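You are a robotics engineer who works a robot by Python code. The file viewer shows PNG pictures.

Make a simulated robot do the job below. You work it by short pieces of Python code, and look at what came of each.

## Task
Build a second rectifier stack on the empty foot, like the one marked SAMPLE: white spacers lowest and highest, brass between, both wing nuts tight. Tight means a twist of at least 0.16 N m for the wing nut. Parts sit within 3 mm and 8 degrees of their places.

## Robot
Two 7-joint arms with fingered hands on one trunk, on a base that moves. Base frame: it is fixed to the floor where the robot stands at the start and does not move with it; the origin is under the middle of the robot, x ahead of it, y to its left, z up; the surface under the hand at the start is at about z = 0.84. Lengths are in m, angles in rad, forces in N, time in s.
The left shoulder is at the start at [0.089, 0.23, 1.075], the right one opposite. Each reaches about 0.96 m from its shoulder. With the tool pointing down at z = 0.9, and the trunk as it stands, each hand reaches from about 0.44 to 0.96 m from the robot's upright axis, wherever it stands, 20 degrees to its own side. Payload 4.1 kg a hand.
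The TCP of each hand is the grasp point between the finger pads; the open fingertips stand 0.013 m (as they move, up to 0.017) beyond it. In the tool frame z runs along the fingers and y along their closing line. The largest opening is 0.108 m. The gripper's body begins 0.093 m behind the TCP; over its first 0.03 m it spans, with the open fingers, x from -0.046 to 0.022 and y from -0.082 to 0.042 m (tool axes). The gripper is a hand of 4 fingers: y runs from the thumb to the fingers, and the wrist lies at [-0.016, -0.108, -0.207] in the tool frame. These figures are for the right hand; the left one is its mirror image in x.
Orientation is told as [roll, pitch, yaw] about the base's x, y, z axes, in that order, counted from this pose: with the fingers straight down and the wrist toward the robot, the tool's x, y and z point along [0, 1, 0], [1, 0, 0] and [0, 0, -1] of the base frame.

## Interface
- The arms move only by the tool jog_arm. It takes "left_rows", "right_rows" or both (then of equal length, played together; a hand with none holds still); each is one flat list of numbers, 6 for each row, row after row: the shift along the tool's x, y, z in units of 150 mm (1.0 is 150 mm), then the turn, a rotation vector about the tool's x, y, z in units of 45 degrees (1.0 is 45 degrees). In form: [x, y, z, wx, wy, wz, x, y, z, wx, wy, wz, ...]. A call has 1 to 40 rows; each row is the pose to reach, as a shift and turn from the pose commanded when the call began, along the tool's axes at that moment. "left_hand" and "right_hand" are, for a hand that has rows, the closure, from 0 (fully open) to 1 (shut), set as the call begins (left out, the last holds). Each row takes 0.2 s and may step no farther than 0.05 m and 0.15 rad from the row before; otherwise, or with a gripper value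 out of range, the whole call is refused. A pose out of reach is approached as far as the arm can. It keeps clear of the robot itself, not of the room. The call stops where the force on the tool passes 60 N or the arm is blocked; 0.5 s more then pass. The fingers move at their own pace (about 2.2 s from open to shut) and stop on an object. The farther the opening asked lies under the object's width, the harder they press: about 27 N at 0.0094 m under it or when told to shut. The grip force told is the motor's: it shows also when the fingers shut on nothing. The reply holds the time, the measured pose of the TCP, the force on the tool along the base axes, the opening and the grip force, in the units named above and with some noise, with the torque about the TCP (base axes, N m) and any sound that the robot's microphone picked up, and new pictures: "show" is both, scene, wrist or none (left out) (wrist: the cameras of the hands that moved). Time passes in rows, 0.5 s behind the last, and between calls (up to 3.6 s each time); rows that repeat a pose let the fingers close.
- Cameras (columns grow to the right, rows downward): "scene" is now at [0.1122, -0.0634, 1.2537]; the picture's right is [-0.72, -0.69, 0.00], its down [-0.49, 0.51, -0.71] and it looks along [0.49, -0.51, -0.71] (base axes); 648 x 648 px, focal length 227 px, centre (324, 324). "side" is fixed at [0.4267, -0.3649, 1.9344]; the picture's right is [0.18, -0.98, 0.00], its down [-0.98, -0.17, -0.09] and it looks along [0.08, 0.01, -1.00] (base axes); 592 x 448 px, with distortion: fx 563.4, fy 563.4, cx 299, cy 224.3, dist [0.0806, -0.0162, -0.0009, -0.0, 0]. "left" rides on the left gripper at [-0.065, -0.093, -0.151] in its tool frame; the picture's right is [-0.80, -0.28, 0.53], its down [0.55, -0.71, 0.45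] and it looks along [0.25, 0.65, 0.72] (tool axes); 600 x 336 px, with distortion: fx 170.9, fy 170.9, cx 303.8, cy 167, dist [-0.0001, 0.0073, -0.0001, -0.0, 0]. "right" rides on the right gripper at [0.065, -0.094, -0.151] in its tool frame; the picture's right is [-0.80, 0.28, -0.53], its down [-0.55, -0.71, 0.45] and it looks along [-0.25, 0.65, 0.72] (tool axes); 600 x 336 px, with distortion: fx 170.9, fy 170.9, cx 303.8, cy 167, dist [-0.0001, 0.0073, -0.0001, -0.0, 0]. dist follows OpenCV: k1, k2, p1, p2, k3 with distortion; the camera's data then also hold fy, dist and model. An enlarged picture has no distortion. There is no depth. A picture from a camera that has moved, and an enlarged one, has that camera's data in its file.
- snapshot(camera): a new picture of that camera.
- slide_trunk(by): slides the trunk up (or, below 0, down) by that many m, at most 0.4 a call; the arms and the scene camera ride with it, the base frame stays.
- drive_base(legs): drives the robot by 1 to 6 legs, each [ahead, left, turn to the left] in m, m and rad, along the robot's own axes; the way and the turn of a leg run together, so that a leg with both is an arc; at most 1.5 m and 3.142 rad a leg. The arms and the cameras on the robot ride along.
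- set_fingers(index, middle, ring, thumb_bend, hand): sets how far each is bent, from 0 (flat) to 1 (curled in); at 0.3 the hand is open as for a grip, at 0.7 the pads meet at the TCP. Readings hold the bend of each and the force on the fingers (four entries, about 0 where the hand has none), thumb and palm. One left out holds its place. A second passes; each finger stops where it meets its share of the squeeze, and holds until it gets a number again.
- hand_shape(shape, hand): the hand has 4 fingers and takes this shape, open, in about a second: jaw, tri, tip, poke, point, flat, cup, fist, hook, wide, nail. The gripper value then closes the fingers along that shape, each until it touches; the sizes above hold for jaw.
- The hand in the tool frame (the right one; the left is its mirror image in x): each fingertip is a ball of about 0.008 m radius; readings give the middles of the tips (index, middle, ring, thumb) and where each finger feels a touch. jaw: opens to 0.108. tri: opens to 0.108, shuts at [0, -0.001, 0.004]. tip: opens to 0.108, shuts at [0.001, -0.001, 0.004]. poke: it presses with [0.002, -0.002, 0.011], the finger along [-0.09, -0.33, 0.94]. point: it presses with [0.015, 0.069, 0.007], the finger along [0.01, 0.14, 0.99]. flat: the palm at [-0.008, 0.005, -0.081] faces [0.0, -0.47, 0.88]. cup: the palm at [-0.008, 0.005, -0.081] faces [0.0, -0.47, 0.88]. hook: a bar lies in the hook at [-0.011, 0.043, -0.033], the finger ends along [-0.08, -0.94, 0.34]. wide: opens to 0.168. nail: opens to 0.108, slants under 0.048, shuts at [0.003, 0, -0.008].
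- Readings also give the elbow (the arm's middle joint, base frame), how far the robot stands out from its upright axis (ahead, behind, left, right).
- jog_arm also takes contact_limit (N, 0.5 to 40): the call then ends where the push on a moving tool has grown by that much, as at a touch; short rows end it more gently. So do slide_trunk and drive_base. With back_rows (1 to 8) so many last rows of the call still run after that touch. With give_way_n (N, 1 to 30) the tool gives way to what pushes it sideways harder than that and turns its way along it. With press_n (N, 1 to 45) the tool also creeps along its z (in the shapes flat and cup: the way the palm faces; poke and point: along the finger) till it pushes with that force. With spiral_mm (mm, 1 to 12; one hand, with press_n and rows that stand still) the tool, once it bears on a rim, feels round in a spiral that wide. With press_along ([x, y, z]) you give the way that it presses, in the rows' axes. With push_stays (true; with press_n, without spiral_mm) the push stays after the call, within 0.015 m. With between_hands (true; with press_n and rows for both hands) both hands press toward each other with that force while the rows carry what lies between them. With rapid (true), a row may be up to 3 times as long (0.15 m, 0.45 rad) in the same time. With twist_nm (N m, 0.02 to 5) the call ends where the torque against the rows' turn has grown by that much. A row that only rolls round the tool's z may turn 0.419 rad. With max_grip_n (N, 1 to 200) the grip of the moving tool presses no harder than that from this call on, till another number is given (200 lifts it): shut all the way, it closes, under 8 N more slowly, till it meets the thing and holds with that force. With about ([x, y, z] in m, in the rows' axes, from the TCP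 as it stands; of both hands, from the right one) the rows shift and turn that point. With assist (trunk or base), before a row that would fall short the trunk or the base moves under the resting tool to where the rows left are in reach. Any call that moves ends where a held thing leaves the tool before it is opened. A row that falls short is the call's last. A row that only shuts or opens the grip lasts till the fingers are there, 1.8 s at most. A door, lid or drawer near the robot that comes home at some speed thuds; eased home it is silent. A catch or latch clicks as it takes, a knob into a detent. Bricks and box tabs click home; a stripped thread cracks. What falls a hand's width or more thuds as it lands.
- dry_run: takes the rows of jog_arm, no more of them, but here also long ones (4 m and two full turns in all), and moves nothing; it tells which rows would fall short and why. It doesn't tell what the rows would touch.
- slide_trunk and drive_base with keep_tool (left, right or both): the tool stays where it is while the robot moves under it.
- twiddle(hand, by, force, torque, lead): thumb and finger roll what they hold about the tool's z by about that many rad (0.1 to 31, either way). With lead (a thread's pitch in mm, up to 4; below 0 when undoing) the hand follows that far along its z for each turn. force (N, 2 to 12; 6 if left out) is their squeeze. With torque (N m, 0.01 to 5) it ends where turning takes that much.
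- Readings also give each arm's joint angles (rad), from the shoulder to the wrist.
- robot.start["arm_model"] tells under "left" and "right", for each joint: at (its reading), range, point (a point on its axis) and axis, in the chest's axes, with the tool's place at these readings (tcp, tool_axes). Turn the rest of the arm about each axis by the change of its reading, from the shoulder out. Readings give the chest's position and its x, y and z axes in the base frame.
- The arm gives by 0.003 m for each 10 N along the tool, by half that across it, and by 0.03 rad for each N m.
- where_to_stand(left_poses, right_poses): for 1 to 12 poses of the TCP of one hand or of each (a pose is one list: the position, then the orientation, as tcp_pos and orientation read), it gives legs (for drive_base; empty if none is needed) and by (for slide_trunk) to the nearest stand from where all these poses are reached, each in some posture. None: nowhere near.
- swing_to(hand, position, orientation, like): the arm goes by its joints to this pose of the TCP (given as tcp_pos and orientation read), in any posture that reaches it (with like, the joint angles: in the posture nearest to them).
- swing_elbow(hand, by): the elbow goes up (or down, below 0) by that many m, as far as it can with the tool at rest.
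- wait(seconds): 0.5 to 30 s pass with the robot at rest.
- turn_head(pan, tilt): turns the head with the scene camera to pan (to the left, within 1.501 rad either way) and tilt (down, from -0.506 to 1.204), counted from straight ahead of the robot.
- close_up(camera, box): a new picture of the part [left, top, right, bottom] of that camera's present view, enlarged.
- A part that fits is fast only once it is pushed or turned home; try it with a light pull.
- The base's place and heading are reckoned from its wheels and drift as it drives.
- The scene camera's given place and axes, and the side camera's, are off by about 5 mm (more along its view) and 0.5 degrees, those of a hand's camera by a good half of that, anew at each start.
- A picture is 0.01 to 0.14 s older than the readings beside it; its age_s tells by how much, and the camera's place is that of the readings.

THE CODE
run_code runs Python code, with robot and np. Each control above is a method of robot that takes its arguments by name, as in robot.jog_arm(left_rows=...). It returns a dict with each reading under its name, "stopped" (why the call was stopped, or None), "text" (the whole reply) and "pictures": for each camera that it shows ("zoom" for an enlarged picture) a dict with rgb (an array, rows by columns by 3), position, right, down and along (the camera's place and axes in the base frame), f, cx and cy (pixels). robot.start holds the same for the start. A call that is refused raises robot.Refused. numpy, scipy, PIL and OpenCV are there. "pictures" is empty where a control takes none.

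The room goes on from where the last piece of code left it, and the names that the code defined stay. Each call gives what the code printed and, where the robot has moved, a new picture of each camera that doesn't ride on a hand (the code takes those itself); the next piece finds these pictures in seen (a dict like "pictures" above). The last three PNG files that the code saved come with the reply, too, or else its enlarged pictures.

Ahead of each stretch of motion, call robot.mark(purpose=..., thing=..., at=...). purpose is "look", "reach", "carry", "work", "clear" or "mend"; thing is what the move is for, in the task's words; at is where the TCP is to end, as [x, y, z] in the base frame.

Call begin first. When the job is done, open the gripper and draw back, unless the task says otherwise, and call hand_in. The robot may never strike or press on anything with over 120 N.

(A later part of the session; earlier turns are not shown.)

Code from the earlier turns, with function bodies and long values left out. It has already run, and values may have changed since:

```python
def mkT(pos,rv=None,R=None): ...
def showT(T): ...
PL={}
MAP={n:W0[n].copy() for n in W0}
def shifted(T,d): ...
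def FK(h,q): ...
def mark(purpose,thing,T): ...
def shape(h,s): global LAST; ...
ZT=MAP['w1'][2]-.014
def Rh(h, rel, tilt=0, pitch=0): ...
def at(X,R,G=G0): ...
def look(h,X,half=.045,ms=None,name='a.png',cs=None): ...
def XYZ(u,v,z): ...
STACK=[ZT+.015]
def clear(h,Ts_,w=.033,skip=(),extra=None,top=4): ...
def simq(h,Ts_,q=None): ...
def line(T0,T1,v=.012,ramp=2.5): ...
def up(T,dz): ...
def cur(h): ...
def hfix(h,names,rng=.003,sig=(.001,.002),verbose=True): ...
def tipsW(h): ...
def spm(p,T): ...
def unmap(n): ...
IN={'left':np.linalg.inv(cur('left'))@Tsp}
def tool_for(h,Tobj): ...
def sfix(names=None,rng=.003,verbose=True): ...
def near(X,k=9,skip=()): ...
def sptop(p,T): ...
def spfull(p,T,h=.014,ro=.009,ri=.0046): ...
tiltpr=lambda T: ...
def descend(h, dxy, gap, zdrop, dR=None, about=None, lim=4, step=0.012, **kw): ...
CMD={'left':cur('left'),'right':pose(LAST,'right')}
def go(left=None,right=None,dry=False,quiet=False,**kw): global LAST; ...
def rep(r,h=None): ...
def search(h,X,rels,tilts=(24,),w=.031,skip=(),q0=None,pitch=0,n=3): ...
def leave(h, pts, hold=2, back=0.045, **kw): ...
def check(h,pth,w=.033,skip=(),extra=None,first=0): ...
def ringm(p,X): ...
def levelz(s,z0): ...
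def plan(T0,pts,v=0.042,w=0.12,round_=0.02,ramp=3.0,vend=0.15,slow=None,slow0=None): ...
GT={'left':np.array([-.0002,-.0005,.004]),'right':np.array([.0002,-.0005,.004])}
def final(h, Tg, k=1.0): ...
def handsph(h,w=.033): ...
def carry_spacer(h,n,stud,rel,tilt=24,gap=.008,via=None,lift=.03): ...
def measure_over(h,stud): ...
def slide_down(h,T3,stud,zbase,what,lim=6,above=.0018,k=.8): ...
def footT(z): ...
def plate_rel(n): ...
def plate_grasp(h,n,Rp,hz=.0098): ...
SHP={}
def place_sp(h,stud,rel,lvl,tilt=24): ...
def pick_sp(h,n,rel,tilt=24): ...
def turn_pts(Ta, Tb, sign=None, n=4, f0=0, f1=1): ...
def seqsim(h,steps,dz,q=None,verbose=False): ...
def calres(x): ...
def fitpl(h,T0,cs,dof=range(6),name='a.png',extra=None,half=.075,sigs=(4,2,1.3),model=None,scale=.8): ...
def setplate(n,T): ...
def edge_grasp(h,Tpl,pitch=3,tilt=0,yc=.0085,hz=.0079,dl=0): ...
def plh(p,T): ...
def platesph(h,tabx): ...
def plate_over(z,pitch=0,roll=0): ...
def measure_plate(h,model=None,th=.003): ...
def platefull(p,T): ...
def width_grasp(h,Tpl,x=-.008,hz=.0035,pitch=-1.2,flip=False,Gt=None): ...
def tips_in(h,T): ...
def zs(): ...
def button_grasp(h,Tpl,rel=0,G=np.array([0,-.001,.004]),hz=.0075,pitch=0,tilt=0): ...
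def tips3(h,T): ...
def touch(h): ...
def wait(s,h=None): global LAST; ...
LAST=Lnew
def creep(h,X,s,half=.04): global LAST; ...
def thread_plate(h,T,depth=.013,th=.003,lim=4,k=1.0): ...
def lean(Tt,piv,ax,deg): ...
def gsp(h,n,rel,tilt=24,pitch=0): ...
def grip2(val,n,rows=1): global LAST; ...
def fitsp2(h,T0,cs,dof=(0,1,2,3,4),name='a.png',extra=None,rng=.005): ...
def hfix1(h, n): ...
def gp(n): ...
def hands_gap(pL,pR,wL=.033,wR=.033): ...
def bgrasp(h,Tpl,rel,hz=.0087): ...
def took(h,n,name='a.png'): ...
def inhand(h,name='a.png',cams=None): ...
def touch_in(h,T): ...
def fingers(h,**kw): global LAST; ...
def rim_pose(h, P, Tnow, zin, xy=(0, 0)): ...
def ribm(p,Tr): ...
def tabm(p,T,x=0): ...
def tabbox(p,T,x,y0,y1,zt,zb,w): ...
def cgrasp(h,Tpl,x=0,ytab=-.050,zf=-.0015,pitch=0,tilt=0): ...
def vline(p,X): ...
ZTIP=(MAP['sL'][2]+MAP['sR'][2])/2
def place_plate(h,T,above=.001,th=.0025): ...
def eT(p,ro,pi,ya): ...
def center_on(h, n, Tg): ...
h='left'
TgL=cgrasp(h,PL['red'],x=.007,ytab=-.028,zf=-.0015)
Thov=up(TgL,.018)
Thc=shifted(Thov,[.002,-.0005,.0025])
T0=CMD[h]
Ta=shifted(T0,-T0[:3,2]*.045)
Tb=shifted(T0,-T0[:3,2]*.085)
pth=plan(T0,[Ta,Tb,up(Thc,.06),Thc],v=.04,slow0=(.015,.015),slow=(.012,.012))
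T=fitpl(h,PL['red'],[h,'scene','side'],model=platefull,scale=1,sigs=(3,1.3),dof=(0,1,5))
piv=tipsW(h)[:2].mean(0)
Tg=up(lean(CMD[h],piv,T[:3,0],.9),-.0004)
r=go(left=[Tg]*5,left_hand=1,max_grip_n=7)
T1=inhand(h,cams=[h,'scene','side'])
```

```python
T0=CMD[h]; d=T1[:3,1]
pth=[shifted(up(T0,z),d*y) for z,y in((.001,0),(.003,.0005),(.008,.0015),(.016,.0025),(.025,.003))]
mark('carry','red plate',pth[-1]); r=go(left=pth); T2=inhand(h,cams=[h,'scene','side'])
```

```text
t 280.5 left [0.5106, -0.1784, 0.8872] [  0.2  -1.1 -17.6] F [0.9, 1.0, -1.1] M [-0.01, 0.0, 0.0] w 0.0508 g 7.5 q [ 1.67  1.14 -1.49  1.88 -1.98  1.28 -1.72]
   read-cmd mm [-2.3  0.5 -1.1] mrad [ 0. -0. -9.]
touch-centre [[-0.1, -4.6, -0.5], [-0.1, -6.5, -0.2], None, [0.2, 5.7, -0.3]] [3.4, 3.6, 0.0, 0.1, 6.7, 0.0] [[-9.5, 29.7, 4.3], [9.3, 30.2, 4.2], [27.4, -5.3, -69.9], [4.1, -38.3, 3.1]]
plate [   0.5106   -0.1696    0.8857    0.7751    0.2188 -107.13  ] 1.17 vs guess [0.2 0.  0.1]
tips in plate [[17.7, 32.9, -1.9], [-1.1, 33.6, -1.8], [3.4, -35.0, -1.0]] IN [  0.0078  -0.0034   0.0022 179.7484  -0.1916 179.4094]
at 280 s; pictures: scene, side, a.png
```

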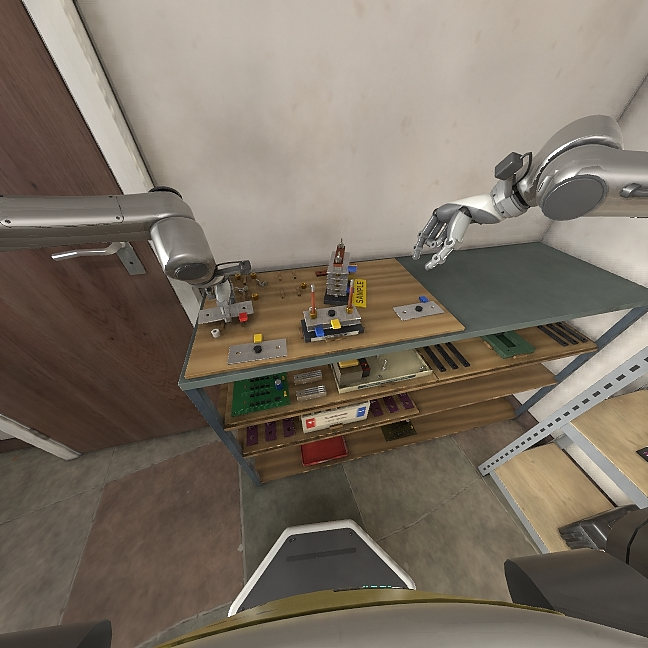

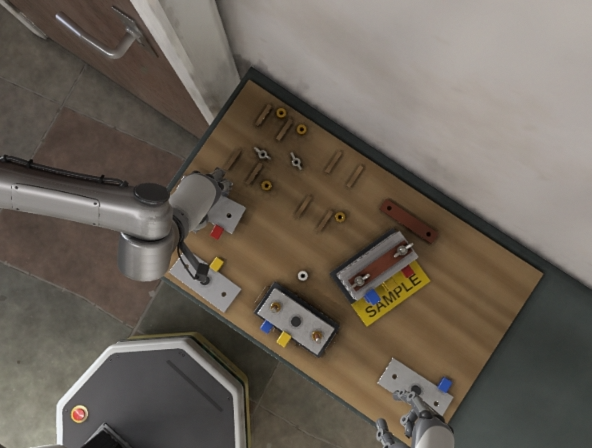

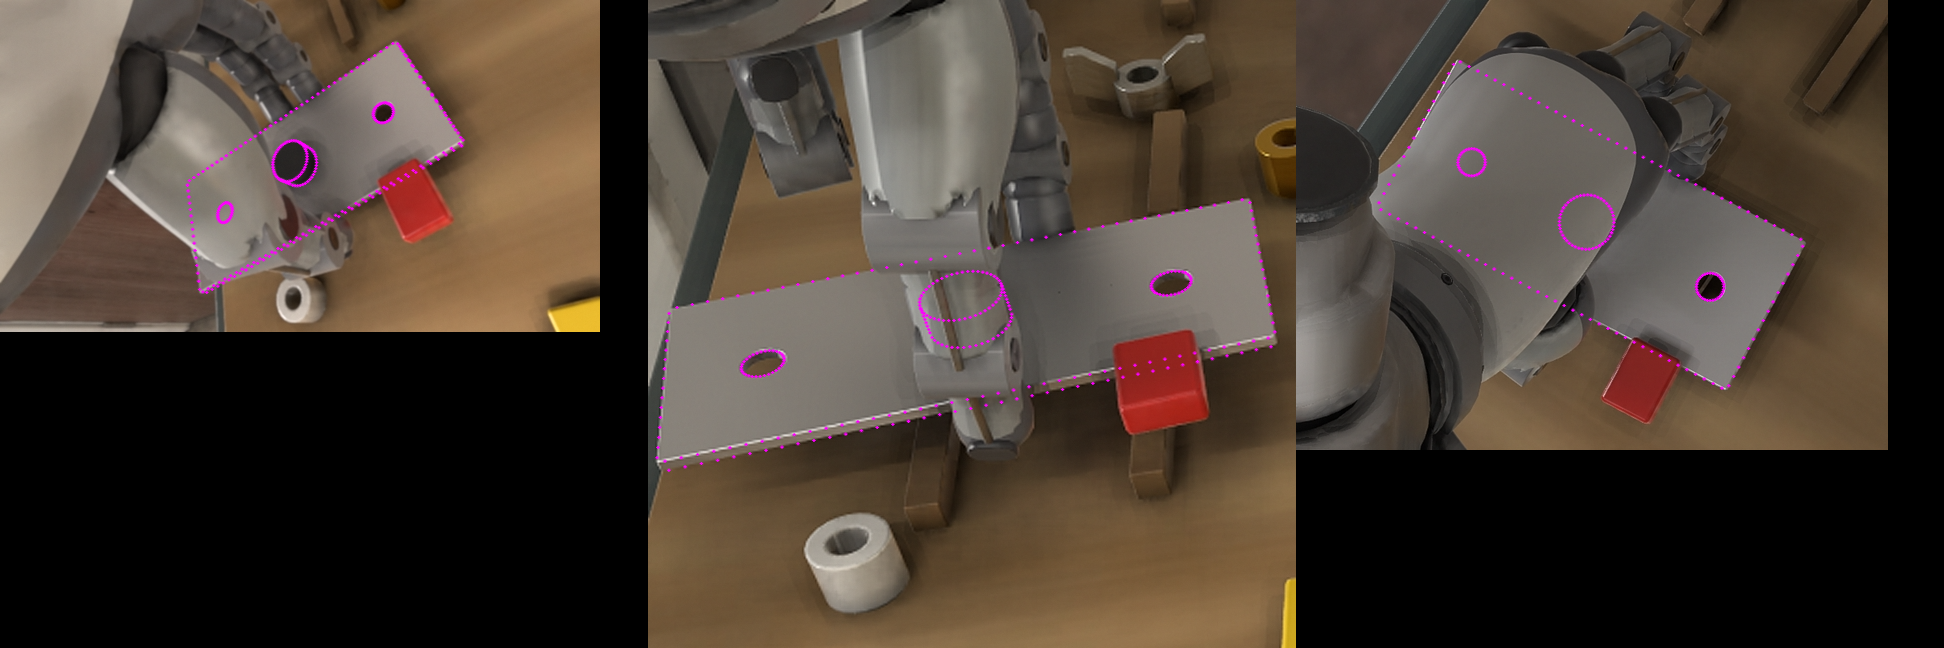

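```python
Tp=plate_over(ZTIP+.0025+.008); Th=shifted(tool_for(h,Tp),[.0025,0,.002]); T0=CMD[h]; d=(Th-T0)[:3,3]
b=up(T0,.085); b[:2,3]+=.12*d[:2]; c=up(Th,.022); c[:2,3]-=.55*d[:2]; c=mkT(c[:3,3],R=Th[:3,:3])
pth=plan(T0,[b,c,up(Th,.018),Th],v=.03,w=.11,round_=.02,slow=(.012,.008))
check(h,pth,w=.056,extra=platesph(h,.04),first=2)
mark('carry','red plate',Th); r=go(left=pth)
T3=measure_plate(h,platefull,.0025); touch(h); print(np.round(tips3(h,T3)*1e3,1).tolist(),showT(IN[h]))
```

```text
left 17 q [ 1.98  0.59 -1.38  1.6  -1.75  1.53 -1.59] margin 0.47(j6) err 0.0000 dq 0.07 elb [0.36 0.13 1.24]
    [('sL', (9.0, 28)), ('sR', (9.0, 28)), ('sample', (52.1, 28)), ('ribs', (63.4, 0)), ('w1', (63.4, 0))]
t 284.4 left [0.3279, -0.3795, 0.9989] [  0.1  -0.1 -24.4] F [0.1, -0.4, -0.5] M [-0.03, -0.02, -0.02] w 0.0497 g 7.1 q [ 1.97  0.6  -1.38  1.61 -1.76  1.53 -1.59]
   read-cmd mm [-2.8  1.5 -4.1] mrad [ 5.  0. -3.]
left true-read mm [-0.1 -0.1  0.8] rot mrad [ 1.1  1.2 -1.6] ['hy2a', 'sS', 'hbl2b', 'hy2b', 'w1', 'hbl2a']
true-cmd [-2.9  1.4 -3.2] [3.5, 3.0, 0.1, 0.0, 6.4, 0.0] [-0.0094, 0.0308, 0.0045] [0.0044, -0.0371, 0.0033]
plate [   0.3285   -0.3716    0.9971   -1.4562   -2.6272 -113.9769] 1.2 vs guess [ 0.5 -0.5 -0.4]
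sL hole bottom - stud, u v z mm [-0.   0.8  4.4]
sR hole bottom - stud, u v z mm [-0.5  0.9  8.5]
rel foot rpy [-1.46 -2.63 -0.35]
touch-centre [[-1.4, -5.6, -0.6], [-1.1, -6.9, 0.2], None, [-0.8, 6.4, -0.7]] [3.5, 3.0, 0.1, 0.0, 6.4, 0.0] [[-9.4, 30.8, 4.5], [9.6, 31.0, 4.3], [27.4, -5.3, -69.9], [4.4, -37.1, 3.3]]
[[17.2, 33.4, -1.7], [-1.8, 33.7, -0.7], [2.9, -34.4, -1.8]] [  0.0076  -0.0027   0.0026 178.3966   2.5574 179.5643]
at 284 s; pictures: scene, side, a.png
```

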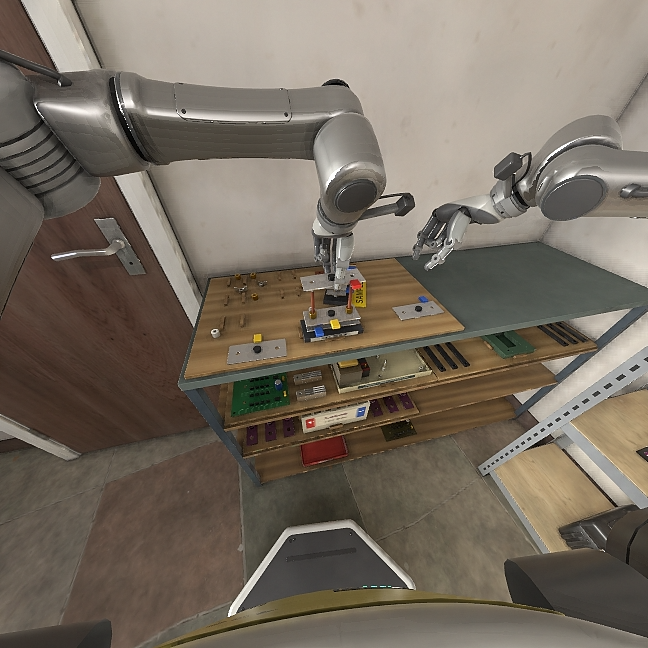

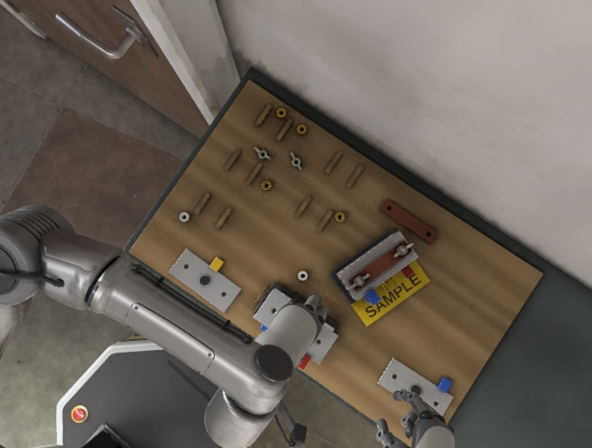

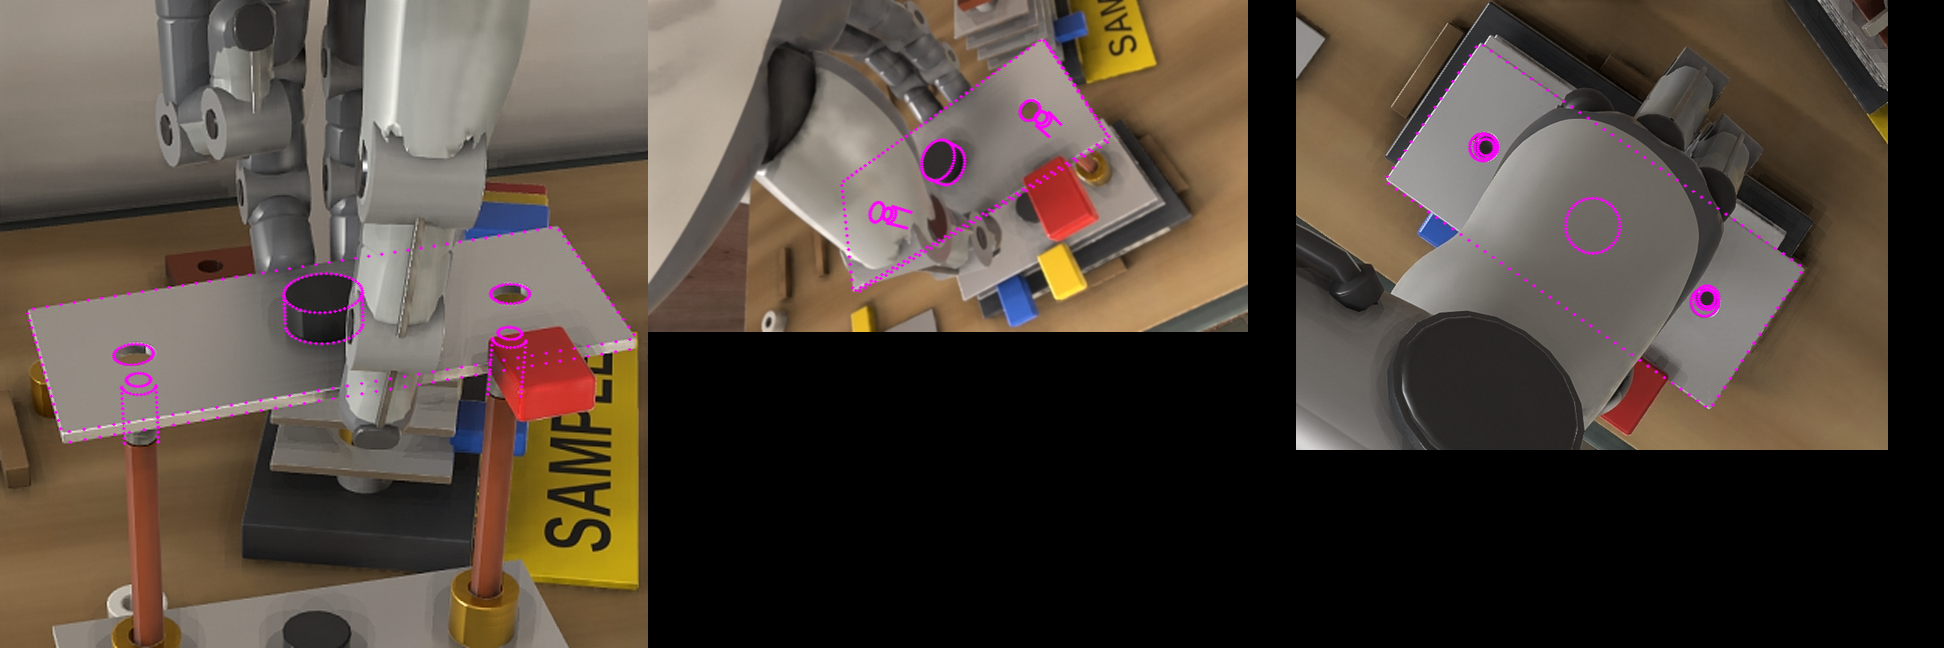

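```python
pth,seat=place_plate(h,T3,above=.002); mark('carry','red plate',pth[-1]); r=go(left=pth,contact_limit=4); print(r['stopped'],seat,np.round(pth[-1][:3,3],4))
T4=inhand(h,cams=[h,'scene','side'])
```

```text
t 288.6 left [0.3271, -0.3805, 0.9184] [  2.6  -1.6 -24.5] F [0.3, -0.3, -0.2] M [0.01, 0.0, -0.01] w 0.0498 g 7.2 q [ 1.9   0.52 -1.47  1.66 -1.88  1.5  -1.48]
   read-cmd mm [-3.3  1.6 -3. ] mrad [  3.   1. -10.]
None 0.9138999999999999 [ 0.3304 -0.3821  0.9214]
touch-centre [[0.7, -5.5, -1.1], [-0.9, -5.6, 0.4], None, [-0.3, 6.5, -1.3]] [3.3, 3.4, 0.0, 0.1, 6.8, 0.0] [[-10.3, 30.4, 4.9], [9.6, 31.0, 4.3], [27.4, -5.3, -69.9], [4.4, -37.1, 3.3]]
plate [   0.3283   -0.3732    0.9154    0.3188    0.602  -114.6833] 1.17 vs guess [-0.1  0.1 -0.3]
tips in plate [[17.7, 33.3, -1.9], [-2.2, 33.8, -0.6], [3.3, -34.3, -1.4]] IN [   0.0076   -0.0028    0.0028  178.6489    1.9846 -179.7516]
at 289 s; pictures: scene, side, a.png
```

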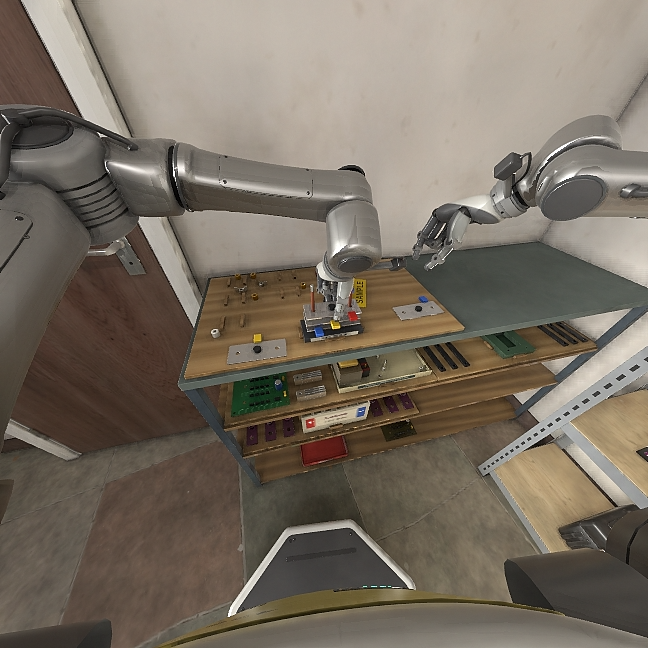

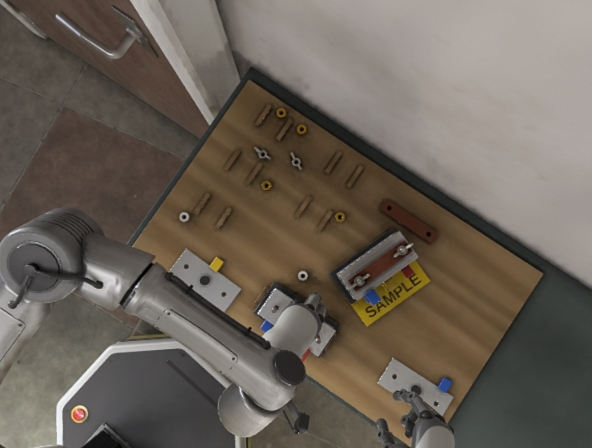

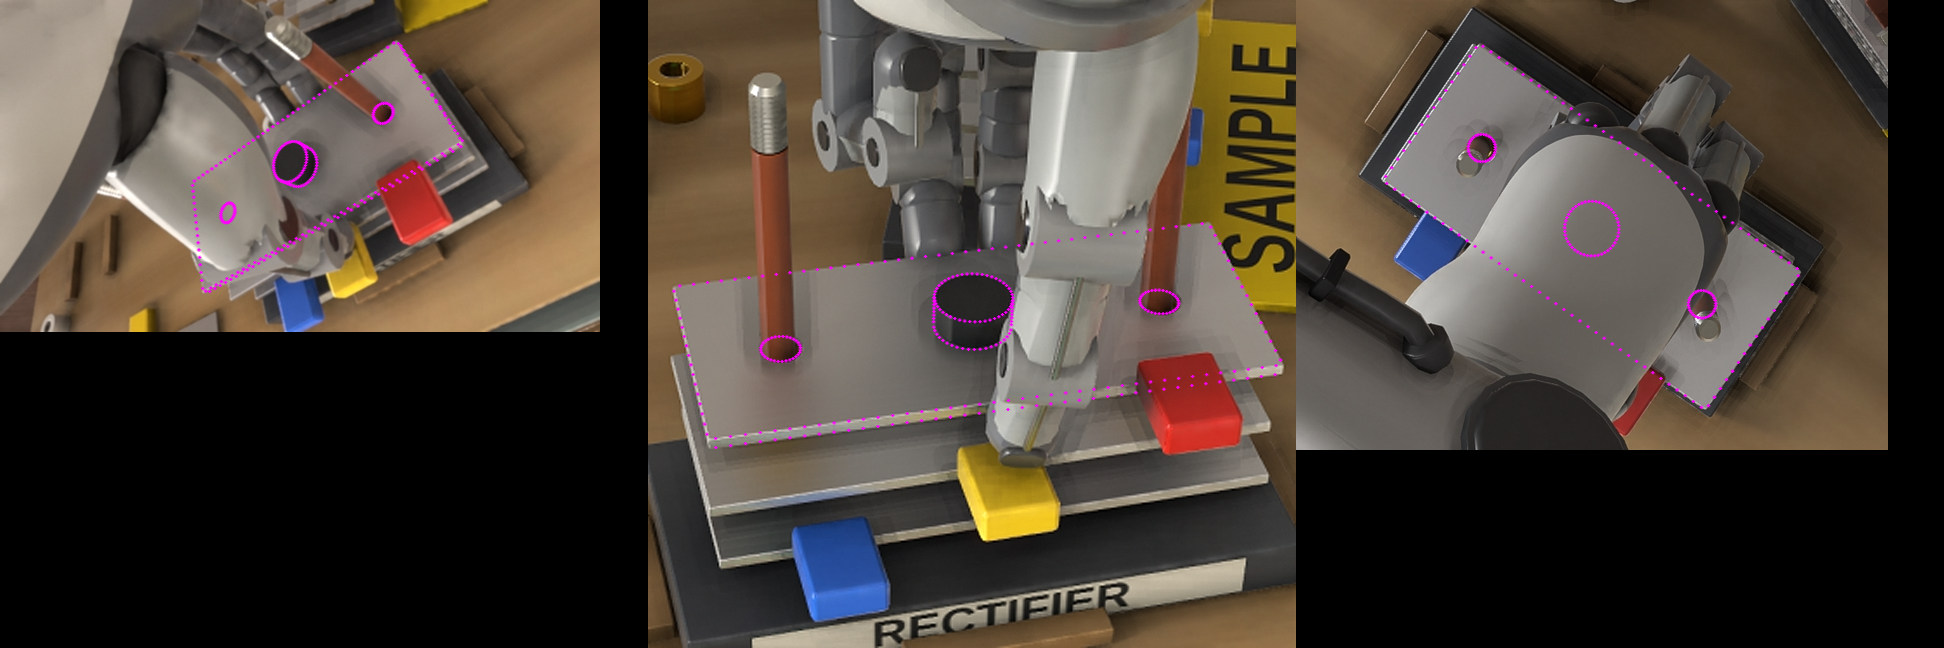

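```python
STACK.append(.9139); SHP['left']='tip'
def trial(h,T,skip=(),w=.033,q0=None,hs=(.12,.08,.05,.03,.015,0),top=3,T0=None):
    q0=np.array(LAST[h+'_joint angles']) if q0 is None else q0; T0=FK(h,q0)[0] if T0 is None else T0
    q,t=simq(h,plan(T0,[up(T,.12),T],v=.05,w=.15),q0); return q,t,clear(h,[up(T,z) for z in hs],w,skip=('table',)+tuple(skip),top=top)
for n,rels in(('b5',(10,20,30,40)),('b4',(-20,-10,0,10,20)),('b2',(15,25,40,55)),('b1',(0,15,30,45,60))):
    for rel in rels: print(n,rel,*trial('left',gsp('left',n,rel),[n])[1:])
for stud in('sL','sR'):
  for rel in(-20,-10,0,15,30):
    T=at(np.r_[MAP[stud][:2],STACK[-1]+.0118+.003],Rh('left',rel,24),GT['left']); print(stud,rel,*trial('left',T,['foot'],top=4,hs=(.08,.06,.04,.02,0))[1:])
```

```text
b5 10 q [ 1.58  0.69 -1.4   1.32 -2.02  0.98 -1.56] margin 0.53(j6) err 0.0000 dq 0.11 elb [0.39 0.21 1.1 ] [('ribs', (10.9, 5)), ('n2', (54.5, 5)), ('sample', (54.7, 5))]
b5 20 q [ 1.62  0.65 -1.44  1.33 -2.08  1.1  -1.34] margin 0.52(j6) err 0.0000 dq 0.10 elb [0.39 0.19 1.12] [('ribs', (15.3, 5)), ('sample', (43.3, 5)), ('n2', (55.1, 5))]
b5 30 q [ 1.66  0.6  -1.47  1.31 -2.1   1.22 -1.15] margin 0.52(j6) err 0.0000 dq 0.11 elb [0.39 0.17 1.12] [('ribs', (13.6, 5)), ('sample', (35.9, 5)), ('sL', (45.8, 5))]
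b5 40 q [ 1.69  0.54 -1.5   1.26 -2.1   1.34 -1.  ] margin 0.51(j6) err 0.0000 dq 0.10 elb [0.39 0.14 1.13] [('ribs', (10.6, 5)), ('sample', (31.6, 5)), ('sL', (39.4, 5))]
b4 -20 q [ 1.31  1.05 -1.26  1.39 -1.42  0.75 -2.68] margin 0.33(j7) err 0.0000 dq 0.29 elb [0.33 0.36 1.06] [('ribs', (12.4, 5)), ('n1', (13.9, 5)), ('n2', (23.8, 5))]
b4 -10 q [ 1.38  1.08 -1.32  1.48 -1.62  0.74 -2.31] margin 0.53(j6) err 0.0000 dq 0.22 elb [0.33 0.36 1.08] [('n1', (14.5, 5)), ('ribs', (16.8, 5)), ('n2', (25.7, 5))]
b4 0 q [ 1.44  1.08 -1.37  1.56 -1.83  0.79 -1.94] margin 0.53(j6) err 0.0000 dq 0.15 elb [0.33 0.35 1.1 ] [('n1', (9.4, 5)), ('ribs', (20.0, 5)), ('n2', (29.2, 5))]
b4 10 q [ 1.49  1.07 -1.4   1.62 -1.98  0.9  -1.63] margin 0.53(j6) err 0.0000 dq 0.11 elb [0.34 0.34 1.12] [('n1', (5.9, 5)), ('ribs', (14.9, 5)), ('n2', (34.0, 5))]
b4 20 q [ 1.54  1.03 -1.44  1.66 -2.08  1.03 -1.37] margin 0.52(j6) err 0.0000 dq 0.11 elb [0.35 0.33 1.13] [('n1', (5.2, 5)), ('ribs', (10.6, 5)), ('n2', (39.0, 5))]
b2 15 q [ 1.47  0.84 -1.36  1.05 -1.82  0.84 -1.96] margin 0.53(j6) err 0.0000 dq 0.16 elb [0.38 0.27 1.09] [('wall', (6.5, 0)), ('n2', (8.4, 5)), ('ribs', (16.5, 5))]
b2 25 q [ 1.52  0.82 -1.41  1.1  -1.95  0.93 -1.68] margin 0.52(j6) err 0.0000 dq 0.14 elb [0.38 0.26 1.1 ] [('n2', (6.0, 5)), ('wall', (11.1, 0)), ('ribs', (12.4, 5))]
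b2 40 q [ 1.58  0.76 -1.47  1.1  -2.05  1.11 -1.35] margin 0.52(j6) err 0.0000 dq 0.14 elb [0.38 0.23 1.11] [('ribs', (6.1, 5)), ('n2', (7.5, 5)), ('b1', (14.6, 5))]
b2 55 q [ 1.62  0.68 -1.51  1.03 -2.08  1.28 -1.11] margin 0.51(j6) err 0.0000 dq 0.16 elb [0.39 0.2  1.12] [('ribs', (-0.2, 5)), ('b1', (6.7, 5)), ('n2', (14.0, 5))]
b1 0 q [ 1.35  0.9  -1.25  0.93 -1.48  0.78 -2.61] margin 0.39(j7) err 0.0000 dq 0.19 elb [0.36 0.3  1.06] [('door', (-7.1, 0)), ('wall', (-3.0, 0)), ('ribs', (10.6, 5))]
b1 15 q [ 1.44  0.92 -1.35  1.05 -1.75  0.81 -2.07] margin 0.52(j6) err 0.0000 dq 0.15 elb [0.36 0.3  1.08] [('wall', (1.9, 0)), ('ribs', (4.4, 5)), ('door', (22.3, 0))]
b1 30 q [ 1.51  0.9  -1.43  1.12 -1.96  0.94 -1.63] margin 0.52(j6) err 0.0000 dq 0.13 elb [0.37 0.29 1.1 ] [('ribs', (-1.3, 5)), ('wall', (9.2, 0)), ('b2', (25.6, 5))]
b1 45 q [ 1.57  0.83 -1.48  1.12 -2.06  1.12 -1.31] margin 0.52(j6) err 0.0000 dq 0.13 elb [0.38 0.26 1.11] [('ribs', (-4.8, 5)), ('wall', (18.6, 0)), ('b2', (19.3, 5))]
b1 60 q [ 1.61  0.74 -1.52  1.04 -2.08  1.3  -1.08] margin 0.51(j6) err 0.0000 dq 0.15 elb [0.39 0.22 1.12] [('ribs', (-5.0, 5)), ('b2', (13.6, 5)), ('wall', (27.1, 0))]
sL -20 q [ 1.58  0.95 -1.26  1.92 -1.84  0.96 -1.78] margin 0.53(j6) err 0.0000 dq 0.14 elb [0.36 0.3  1.14] [('stack', (2.5, 4)), ('sL', (11.6, 3)), ('w3', (68.4, 4)), ('sR', (72.8, 1))]
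sL -10 q [ 1.64  0.93 -1.29  1.97 -1.95  1.08 -1.5 ] margin 0.53(j6) err 0.0000 dq 0.12 elb [0.36 0.28 1.15] [('stack', (1.2, 4)), ('sL', (11.6, 3)), ('w3', (67.9, 4)), ('sR', (77.2, 1))]
sL 0 q [ 1.7   0.89 -1.33  2.   -2.01  1.2  -1.25] margin 0.51(j4) err 0.0000 dq 0.11 elb [0.36 0.26 1.17] [('stack', (1.1, 4)), ('sL', (11.6, 3)), ('w3', (68.0, 4)), ('sR', (81.5, 1))]
sL 15 q [ 1.78  0.8  -1.38  2.01 -2.03  1.4  -0.95] margin 0.51(j4) err 0.0000 dq 0.09 elb [0.37 0.23 1.19] [('stack', (1.1, 4)), ('sL', (11.6, 3)), ('w3', (69.2, 4)), ('sR', (75.5, 2))]
sL 30 q [ 1.84  0.7  -1.42  1.96 -1.98  1.58 -0.69] margin 0.37(j6) err 0.0000 dq 0.12 elb [0.37 0.18 1.2 ] [('stack', (1.7, 4)), ('sL', (11.6, 3)), ('sR', (69.0, 2)), ('w3', (71.8, 4))]
sR -20 q [ 1.65  0.72 -1.28  1.76 -1.9   1.01 -1.69] margin 0.53(j6) err 0.0000 dq 0.10 elb [0.39 0.21 1.14] [('stack', (1.5, 4)), ('sR', (11.6, 3)), ('sL', (22.8, 4)), ('sample', (42.9, 3))]
sR -10 q [ 1.71  0.69 -1.31  1.8  -1.98  1.12 -1.43] margin 0.53(j6) err 0.0000 dq 0.08 elb [0.38 0.19 1.16] [('stack', (1.2, 4)), ('sR', (11.6, 3)), ('sL', (17.4, 4)), ('sample', (44.4, 3))]
sR 0 q [ 1.76  0.65 -1.34  1.81 -2.02  1.24 -1.21] margin 0.52(j6) err 0.0000 dq 0.07 elb [0.38 0.17 1.17] [('stack', (1.1, 4)), ('sR', (11.6, 3)), ('sL', (12.5, 4)), ('sample', (48.0, 3))]
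sR 15 q [ 1.84  0.57 -1.39  1.79 -2.02  1.42 -0.92] margin 0.51(j6) err 0.0000 dq 0.11 elb [0.38 0.13 1.19] [('stack', (1.1, 4)), ('sL', (8.1, 4)), ('sR', (11.6, 3)), ('sample', (56.1, 3))]
sR 30 q [ 1.89  0.47 -1.42  1.72 -1.97  1.58 -0.7 ] margin 0.36(j6) err 0.0000 dq 0.13 elb [0.37 0.09 1.2 ] [('stack', (3.4, 4)), ('sL', (9.0, 4)), ('sR', (11.6, 3)), ('sample', (65.5, 2))]
at 289 s; pictures: none, as the robot has not moved
```

```python
h='left'; n='b5'; T0=CMD[h]; Tu=mkT(T0[:3,3]+[0,0,.098],R=T0[:3,:3])
pth=[T0]*2+plan(T0,[Tu],v=.035,slow0=(.012,.012)); mark('clear','red plate',Tu); r=go(left=pth,left_hand=.36)
sfix(); T5=fitpl(h,plate_over(STACK[-1]),['scene'],model=platefull,name='b.png',scale=1)
shape(h,'tip'); SHP.pop('left',None)
TgL=gsp(h,n,20); Thov=shifted(up(TgL,.012),[.002,-.0005,.0025]); T0=CMD[h]
mid=mkT(XYZ(.57,-.165,1.01),R=Rh(h,12,16))
pth=plan(T0,[mid,up(Thov,.07),Thov],v=.04,slow=(.012,.012)); check(h,pth,w=.075,skip=[n]); check(h,pth,w=.033,skip=[n],first=5); print(len(pth))
```

```text
t 291.8 left [0.3272, -0.3823, 1.0172] [  2.5  -1.5 -24.5] F [0.3, -0.6, -0.2] M [0.0, 0.02, 0.0] w 0.069 g 0.1 q [ 2.01  0.58 -1.38  1.58 -1.76  1.57 -1.62]
   read-cmd mm [-3.2 -0.2 -2.2] mrad [  1.   2. -10.]
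scene [ 0.2 -0.1 -0.3 -0.2 -0.3 -0. ] 9
plate [   0.3276   -0.3723    0.9155   -0.5078    0.1687 -114.6307] 1.58 vs guess [-0.7  0.2  1.6]
left tip [0.3, 0.9, 0.95, 0.31] [[-0.0005, 0.0622, 0.0022], [0.0103, -0.0053, -0.046], [0.0271, -0.0088, -0.0605], [0.0078, -0.0617, 0.0018]] 0.1058
left 12 q [ 1.63  0.66 -1.42  1.32 -2.06  1.11 -1.36] margin 0.45(j6) err 0.0000 dq 0.08 elb [0.39 0.19 1.12]
    [('ribs', (14.4, 22)), ('table', (17.5, 22)), ('sL', (29.3, 4)), ('sample', (39.9, 3)), ('sR', (43.2, 2))]
left 12 q [ 1.63  0.66 -1.42  1.32 -2.06  1.11 -1.36] margin 0.45(j6) err 0.0000 dq 0.08 elb [0.39 0.19 1.12]
    [('table', (17.5, 12)), ('ribs', (21.6, 12)), ('sample', (53.2, 0)), ('n2', (60.8, 12)), ('bar', (62.5, 12))]
12
at 293 s; pictures: scene, side, b.png
```

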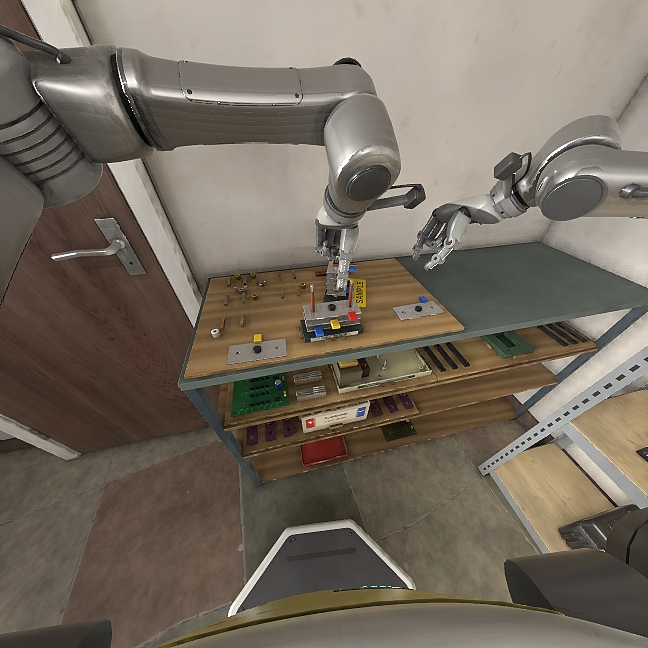

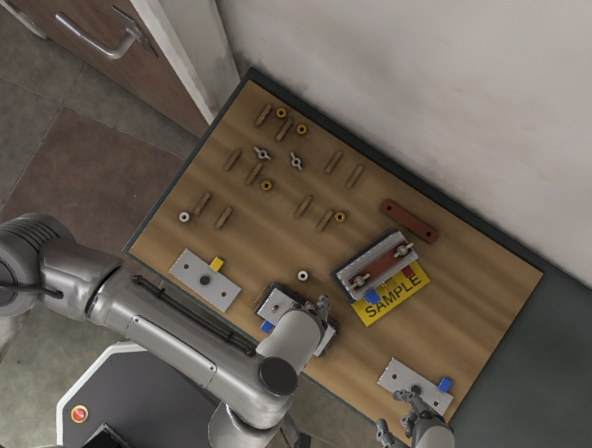

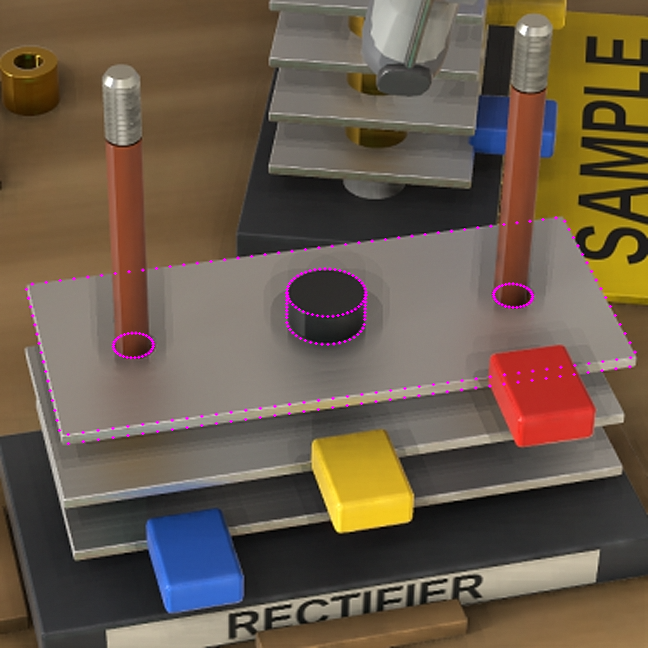

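```python
mark('reach','brass spacer',Thov); r=go(left=pth,left_hand=.70)
sfix()
def aim(h,n,Tg0):
    hfix(h,near(MAP[n],10),.003); e=(cur(h)-CMD[h])[:3,3]; zt=tipsW(h)[[0,3],2]-ZT
    Tg=center_on(h,n,Tg0); Tg[2,3]=Tg0[2,3]-e[2]
    print('true-cmd hfix',np.round(e*1e3,1),'one',np.round((cur(h)-CMD[h])[:3,3]*1e3,1),'move',np.round((Tg-CMD[h])[:3,3]*1e3,1),'ball z there',np.round((zt+(Tg-CMD[h])[2,3])*1e3,1),LAST[h+'_fingertips'][0],LAST[h+'_fingertips'][3]); return Tg
Tg=aim(h,n,TgL)
T5=fitpl(h,plate_over(STACK[-1]),['scene','side'],model=platefull,name='b.png',scale=1)
```

```text
t 295.6 left [0.5342, -0.417, 0.8775] [-23.8  -0.1  -4. ] F [-0.1, -0.1, -0.3] M [0.02, 0.0, 0.02] w 0.0313 g 0.1 q [ 1.63  0.66 -1.42  1.32 -2.07  1.11 -1.37]
   read-cmd mm [-2.9  1.1 -2.3] mrad [ 4. -1. -6.]
scene [-0.8 -0.3  0.5 -0.5  0.3 -0.5] 9
hfix: too few ['b5']
spacer [ 0.5341 -0.4184  0.864   0.      0.      0.    ] 1.59 vs guess [-0.3  0.9  0. ]
left true-read mm [ 0.3 -0.9  0. ]
true-cmd hfix [-2.9  1.1 -2.3] one [-2.5  0.1 -2.3] move [  0.5   0.4 -12.2] ball z there [11.6 11. ] [0.0008, 0.0238, 0.0038] [0.0015, -0.0243, 0.0041]
plate [   0.3283   -0.3729    0.9147   -0.3683    0.09   -114.7532] 1.8 vs guess [ 0.  -0.4  0.8]
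at 296 s; pictures: scene, side, c.png, b.png
```

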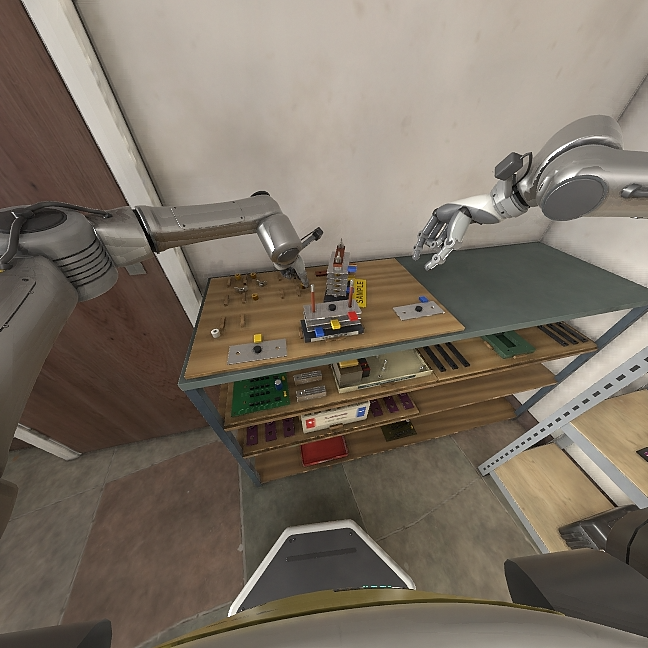

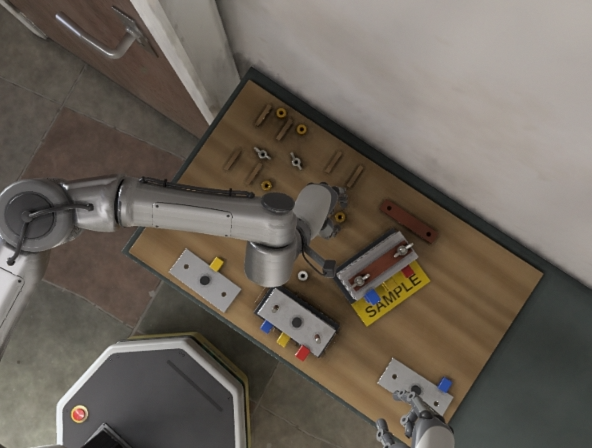

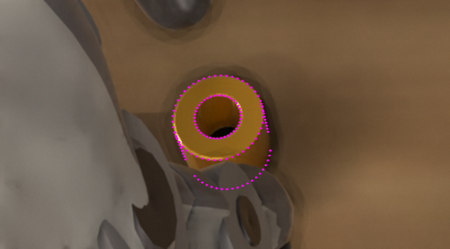

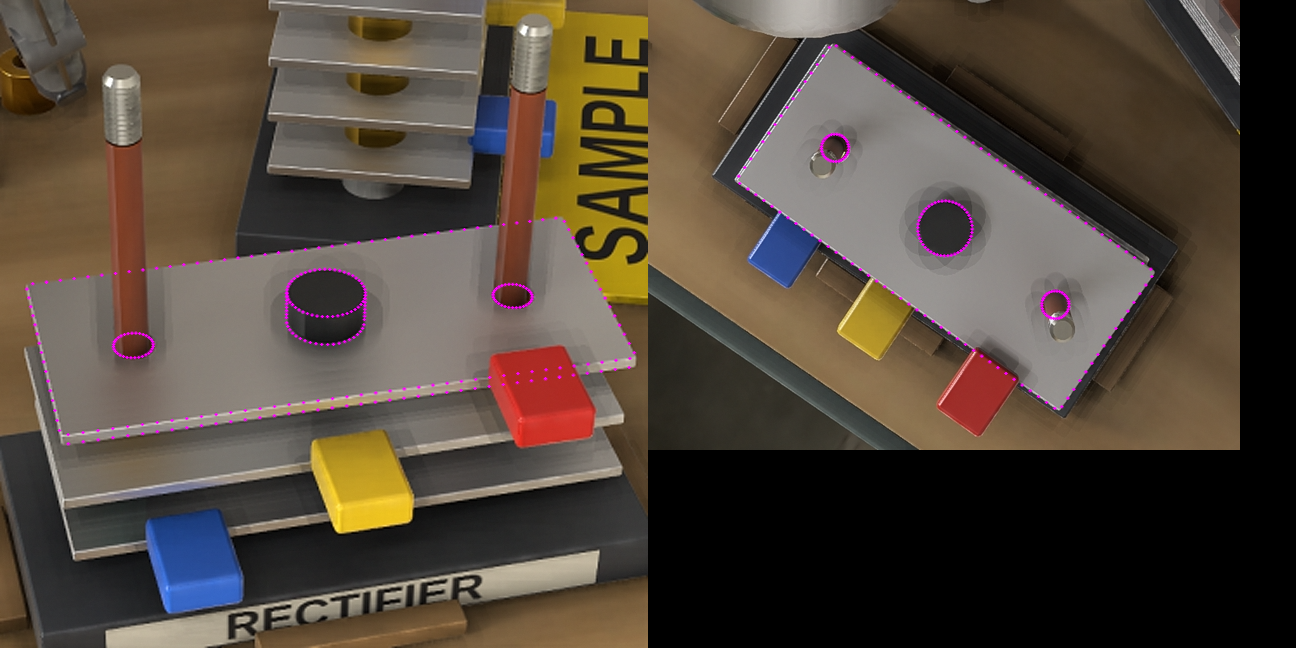

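```python
STACK[-1]=.9145
def pinch(h,n,Tg,dz=-.0003,what='brass spacer'):
    global r
    Tg2=up(Tg,dz); mark('reach',what,Tg2)
    r=go(**{h:[up(Tg2,.007),up(Tg2,.003),up(Tg2,.001),Tg2]},contact_limit=2.0); print(r['stopped'],r[h+'_finger forces'])
    r=go(**{h:[CMD[h]]*4,h+'_hand':1},max_grip_n=6.5); touch(h)
    return took(h,n)
off=pinch(h,n,Tg)
if abs(off[0])<.0022:
    unmap(n); pth,Th=carry_spacer(h,n,'sR',-3)
```

```text
t 296.7 left [0.5348, -0.4167, 0.8646] [-23.8   0.   -4. ] F [-0.8, -0.6, 0.5] M [0.01, 0.03, 0.01] w 0.0313 g 0.1 q [ 1.62  0.65 -1.43  1.32 -2.08  1.1  -1.35]
   read-cmd mm [-2.8  1.  -2.6] mrad [ 4. -0. -6.]
None [0.0, 0.1, 0.0, 0.0, 0.1, 0.1]
t 299.0 left [0.535, -0.4169, 0.8645] [-23.8  -0.1  -4. ] F [-0.9, 0.2, 0.2] M [0.01, 0.0, -0.01] w 0.0148 g 6.2 q [ 1.61  0.65 -1.43  1.32 -2.08  1.1  -1.35]
   read-cmd mm [-2.6  0.8 -2.7] mrad [ 4. -1. -6.]
touch-centre [[1.0, -5.5, -1.0], None, None, [-0.1, 8.3, -0.8]] [5.2, 0.0, 0.0, 0.0, 5.2, 0.1] [[-1.1, 14.7, 3.5], [9.0, -4.1, -61.2], [27.1, -6.3, -70.3], [0.0, -14.5, 3.5]]
spacer [ 0.5367 -0.419   0.8639  0.      0.      0.    ] 1.37 vs guess [ 1.7 -0.2  0. ]
[  -0.0015    0.0018    0.0014 -156.2693    1.5406   86.3582] off pinch line [-0.   1.7  0. ] balls under top [2.1 2.6]
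left 15 q [ 1.85  0.7  -1.27  1.75 -1.86  1.25 -1.37] margin 0.74(j6) err 0.0000 dq 0.09 elb [0.37 0.18 1.21]
    [('sR', (4.5, 22)), ('sample', (17.2, 6)), ('sL', (54.6, 22)), ('ribs', (67.2, 0)), ('table', (71.4, 0))]
at 299 s; pictures: scene, side, a.png
```

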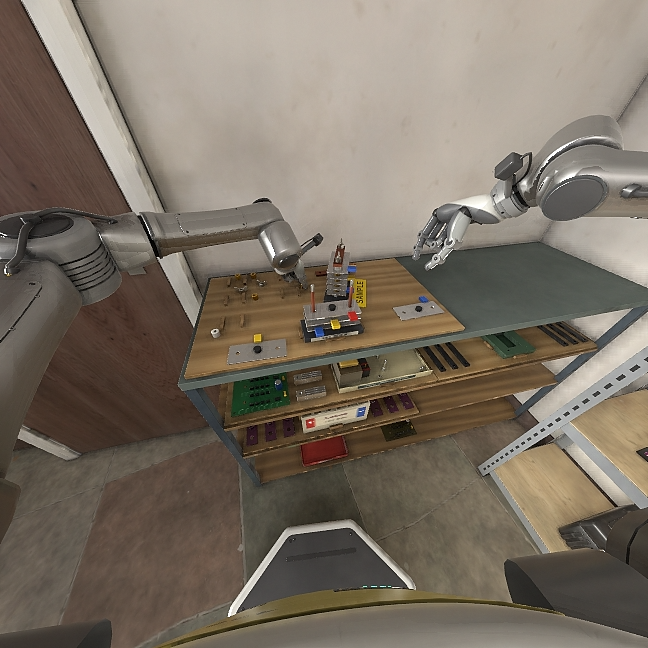

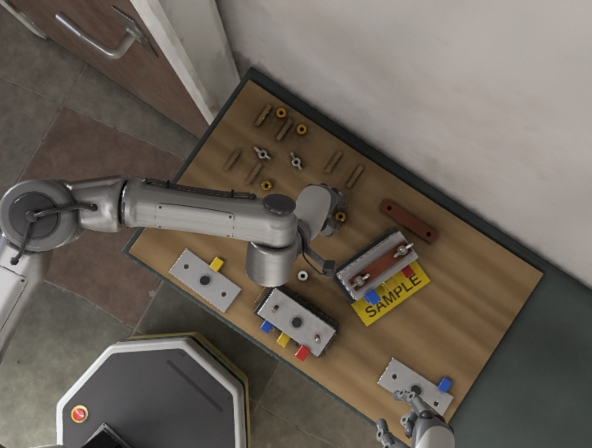

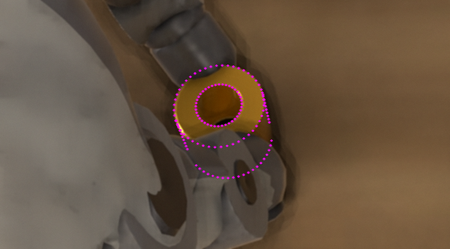

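```python
def carry2(h,n,stud,rel,via=None,ff=(.0028,0,.002),gap=.008,tilt=24):
    R=Rh(h,rel,tilt); T0=CMD[h]; Th=mkT(MAP[stud]+[0,0,.014+gap]-R@IN[h][:3,3]+ff,R=R); d=(Th-T0)[:3,3]
    b=up(T0,.085); c=up(Th,.035)
    if via is None: b[:2,3]+=.12*d[:2]; c[:2,3]-=.22*d[:2]; mids=[b,c]
    else: mids=[b,mkT(via,R=R)]
    pth=plan(T0,[up(T0,.03)]+mids+[up(Th,.028),Th],v=.04,round_=.02,slow=(.018,.008),slow0=(.012,.012))
    check(h,pth,w=.018,extra=np.r_[IN[h][:3,3]-IN[h][:3,2]*.007,.0105][None],first=3,skip=[n]); return pth,Th
pth,Th=carry2(h,n,'sR',-3,via=XYZ(.53,-.185,1.04))
mark('carry','brass spacer',Th); r=go(left=pth); touch(h); T3=measure_over(h,'sR')
```

```text
left 15 q [ 1.86  0.71 -1.28  1.75 -1.85  1.24 -1.38] margin 0.75(j6) err 0.0000 dq 0.09 elb [0.37 0.18 1.21]
    [('sR', (6.5, 22)), ('sample', (48.2, 6)), ('sL', (55.6, 22)), ('ribs', (72.8, 0)), ('table', (79.2, 0))]
t 302.5 left [0.3085, -0.4113, 1.0091] [-23.6   0.  -27.1] F [0.3, 0.2, 0.0] M [0.0, -0.01, -0.01] w 0.014 g 6.6 q [ 1.86  0.7  -1.29  1.75 -1.85  1.23 -1.38]
   read-cmd mm [-3.8 -0.1 -3.7] mrad [ 6. -3. -8.]
touch-centre [[-0.2, -4.8, 0.9], None, None, [0.2, 6.0, -0.2]] [5.2, 0.0, 0.1, 0.0, 5.3, 0.0] [[0.5, 14.7, 3.2], [8.9, -3.5, -62.2], [26.2, -4.7, -71.3], [-0.1, -13.3, 2.9]]
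left true-read mm [-0.6  0.3 -0. ] rot mrad [-1.6 -0.3  0.6] ['sL', 'sS', 'hbl2b', 'hy2a', 'dbl2', 'hbl2a']
true-cmd [-4.4  0.2 -3.7] [0.0005, 0.0147, 0.0032] [-0.0001, -0.0133, 0.0029]
spacer [  0.3084  -0.4135   1.0084   0.6553   0.344  -23.1433] 0.89 vs guess [-0.3  0.  -0. ]
bore bottom - stud mm [-1.9  0.4  6.2]
at 303 s; pictures: scene, side, a.png
```

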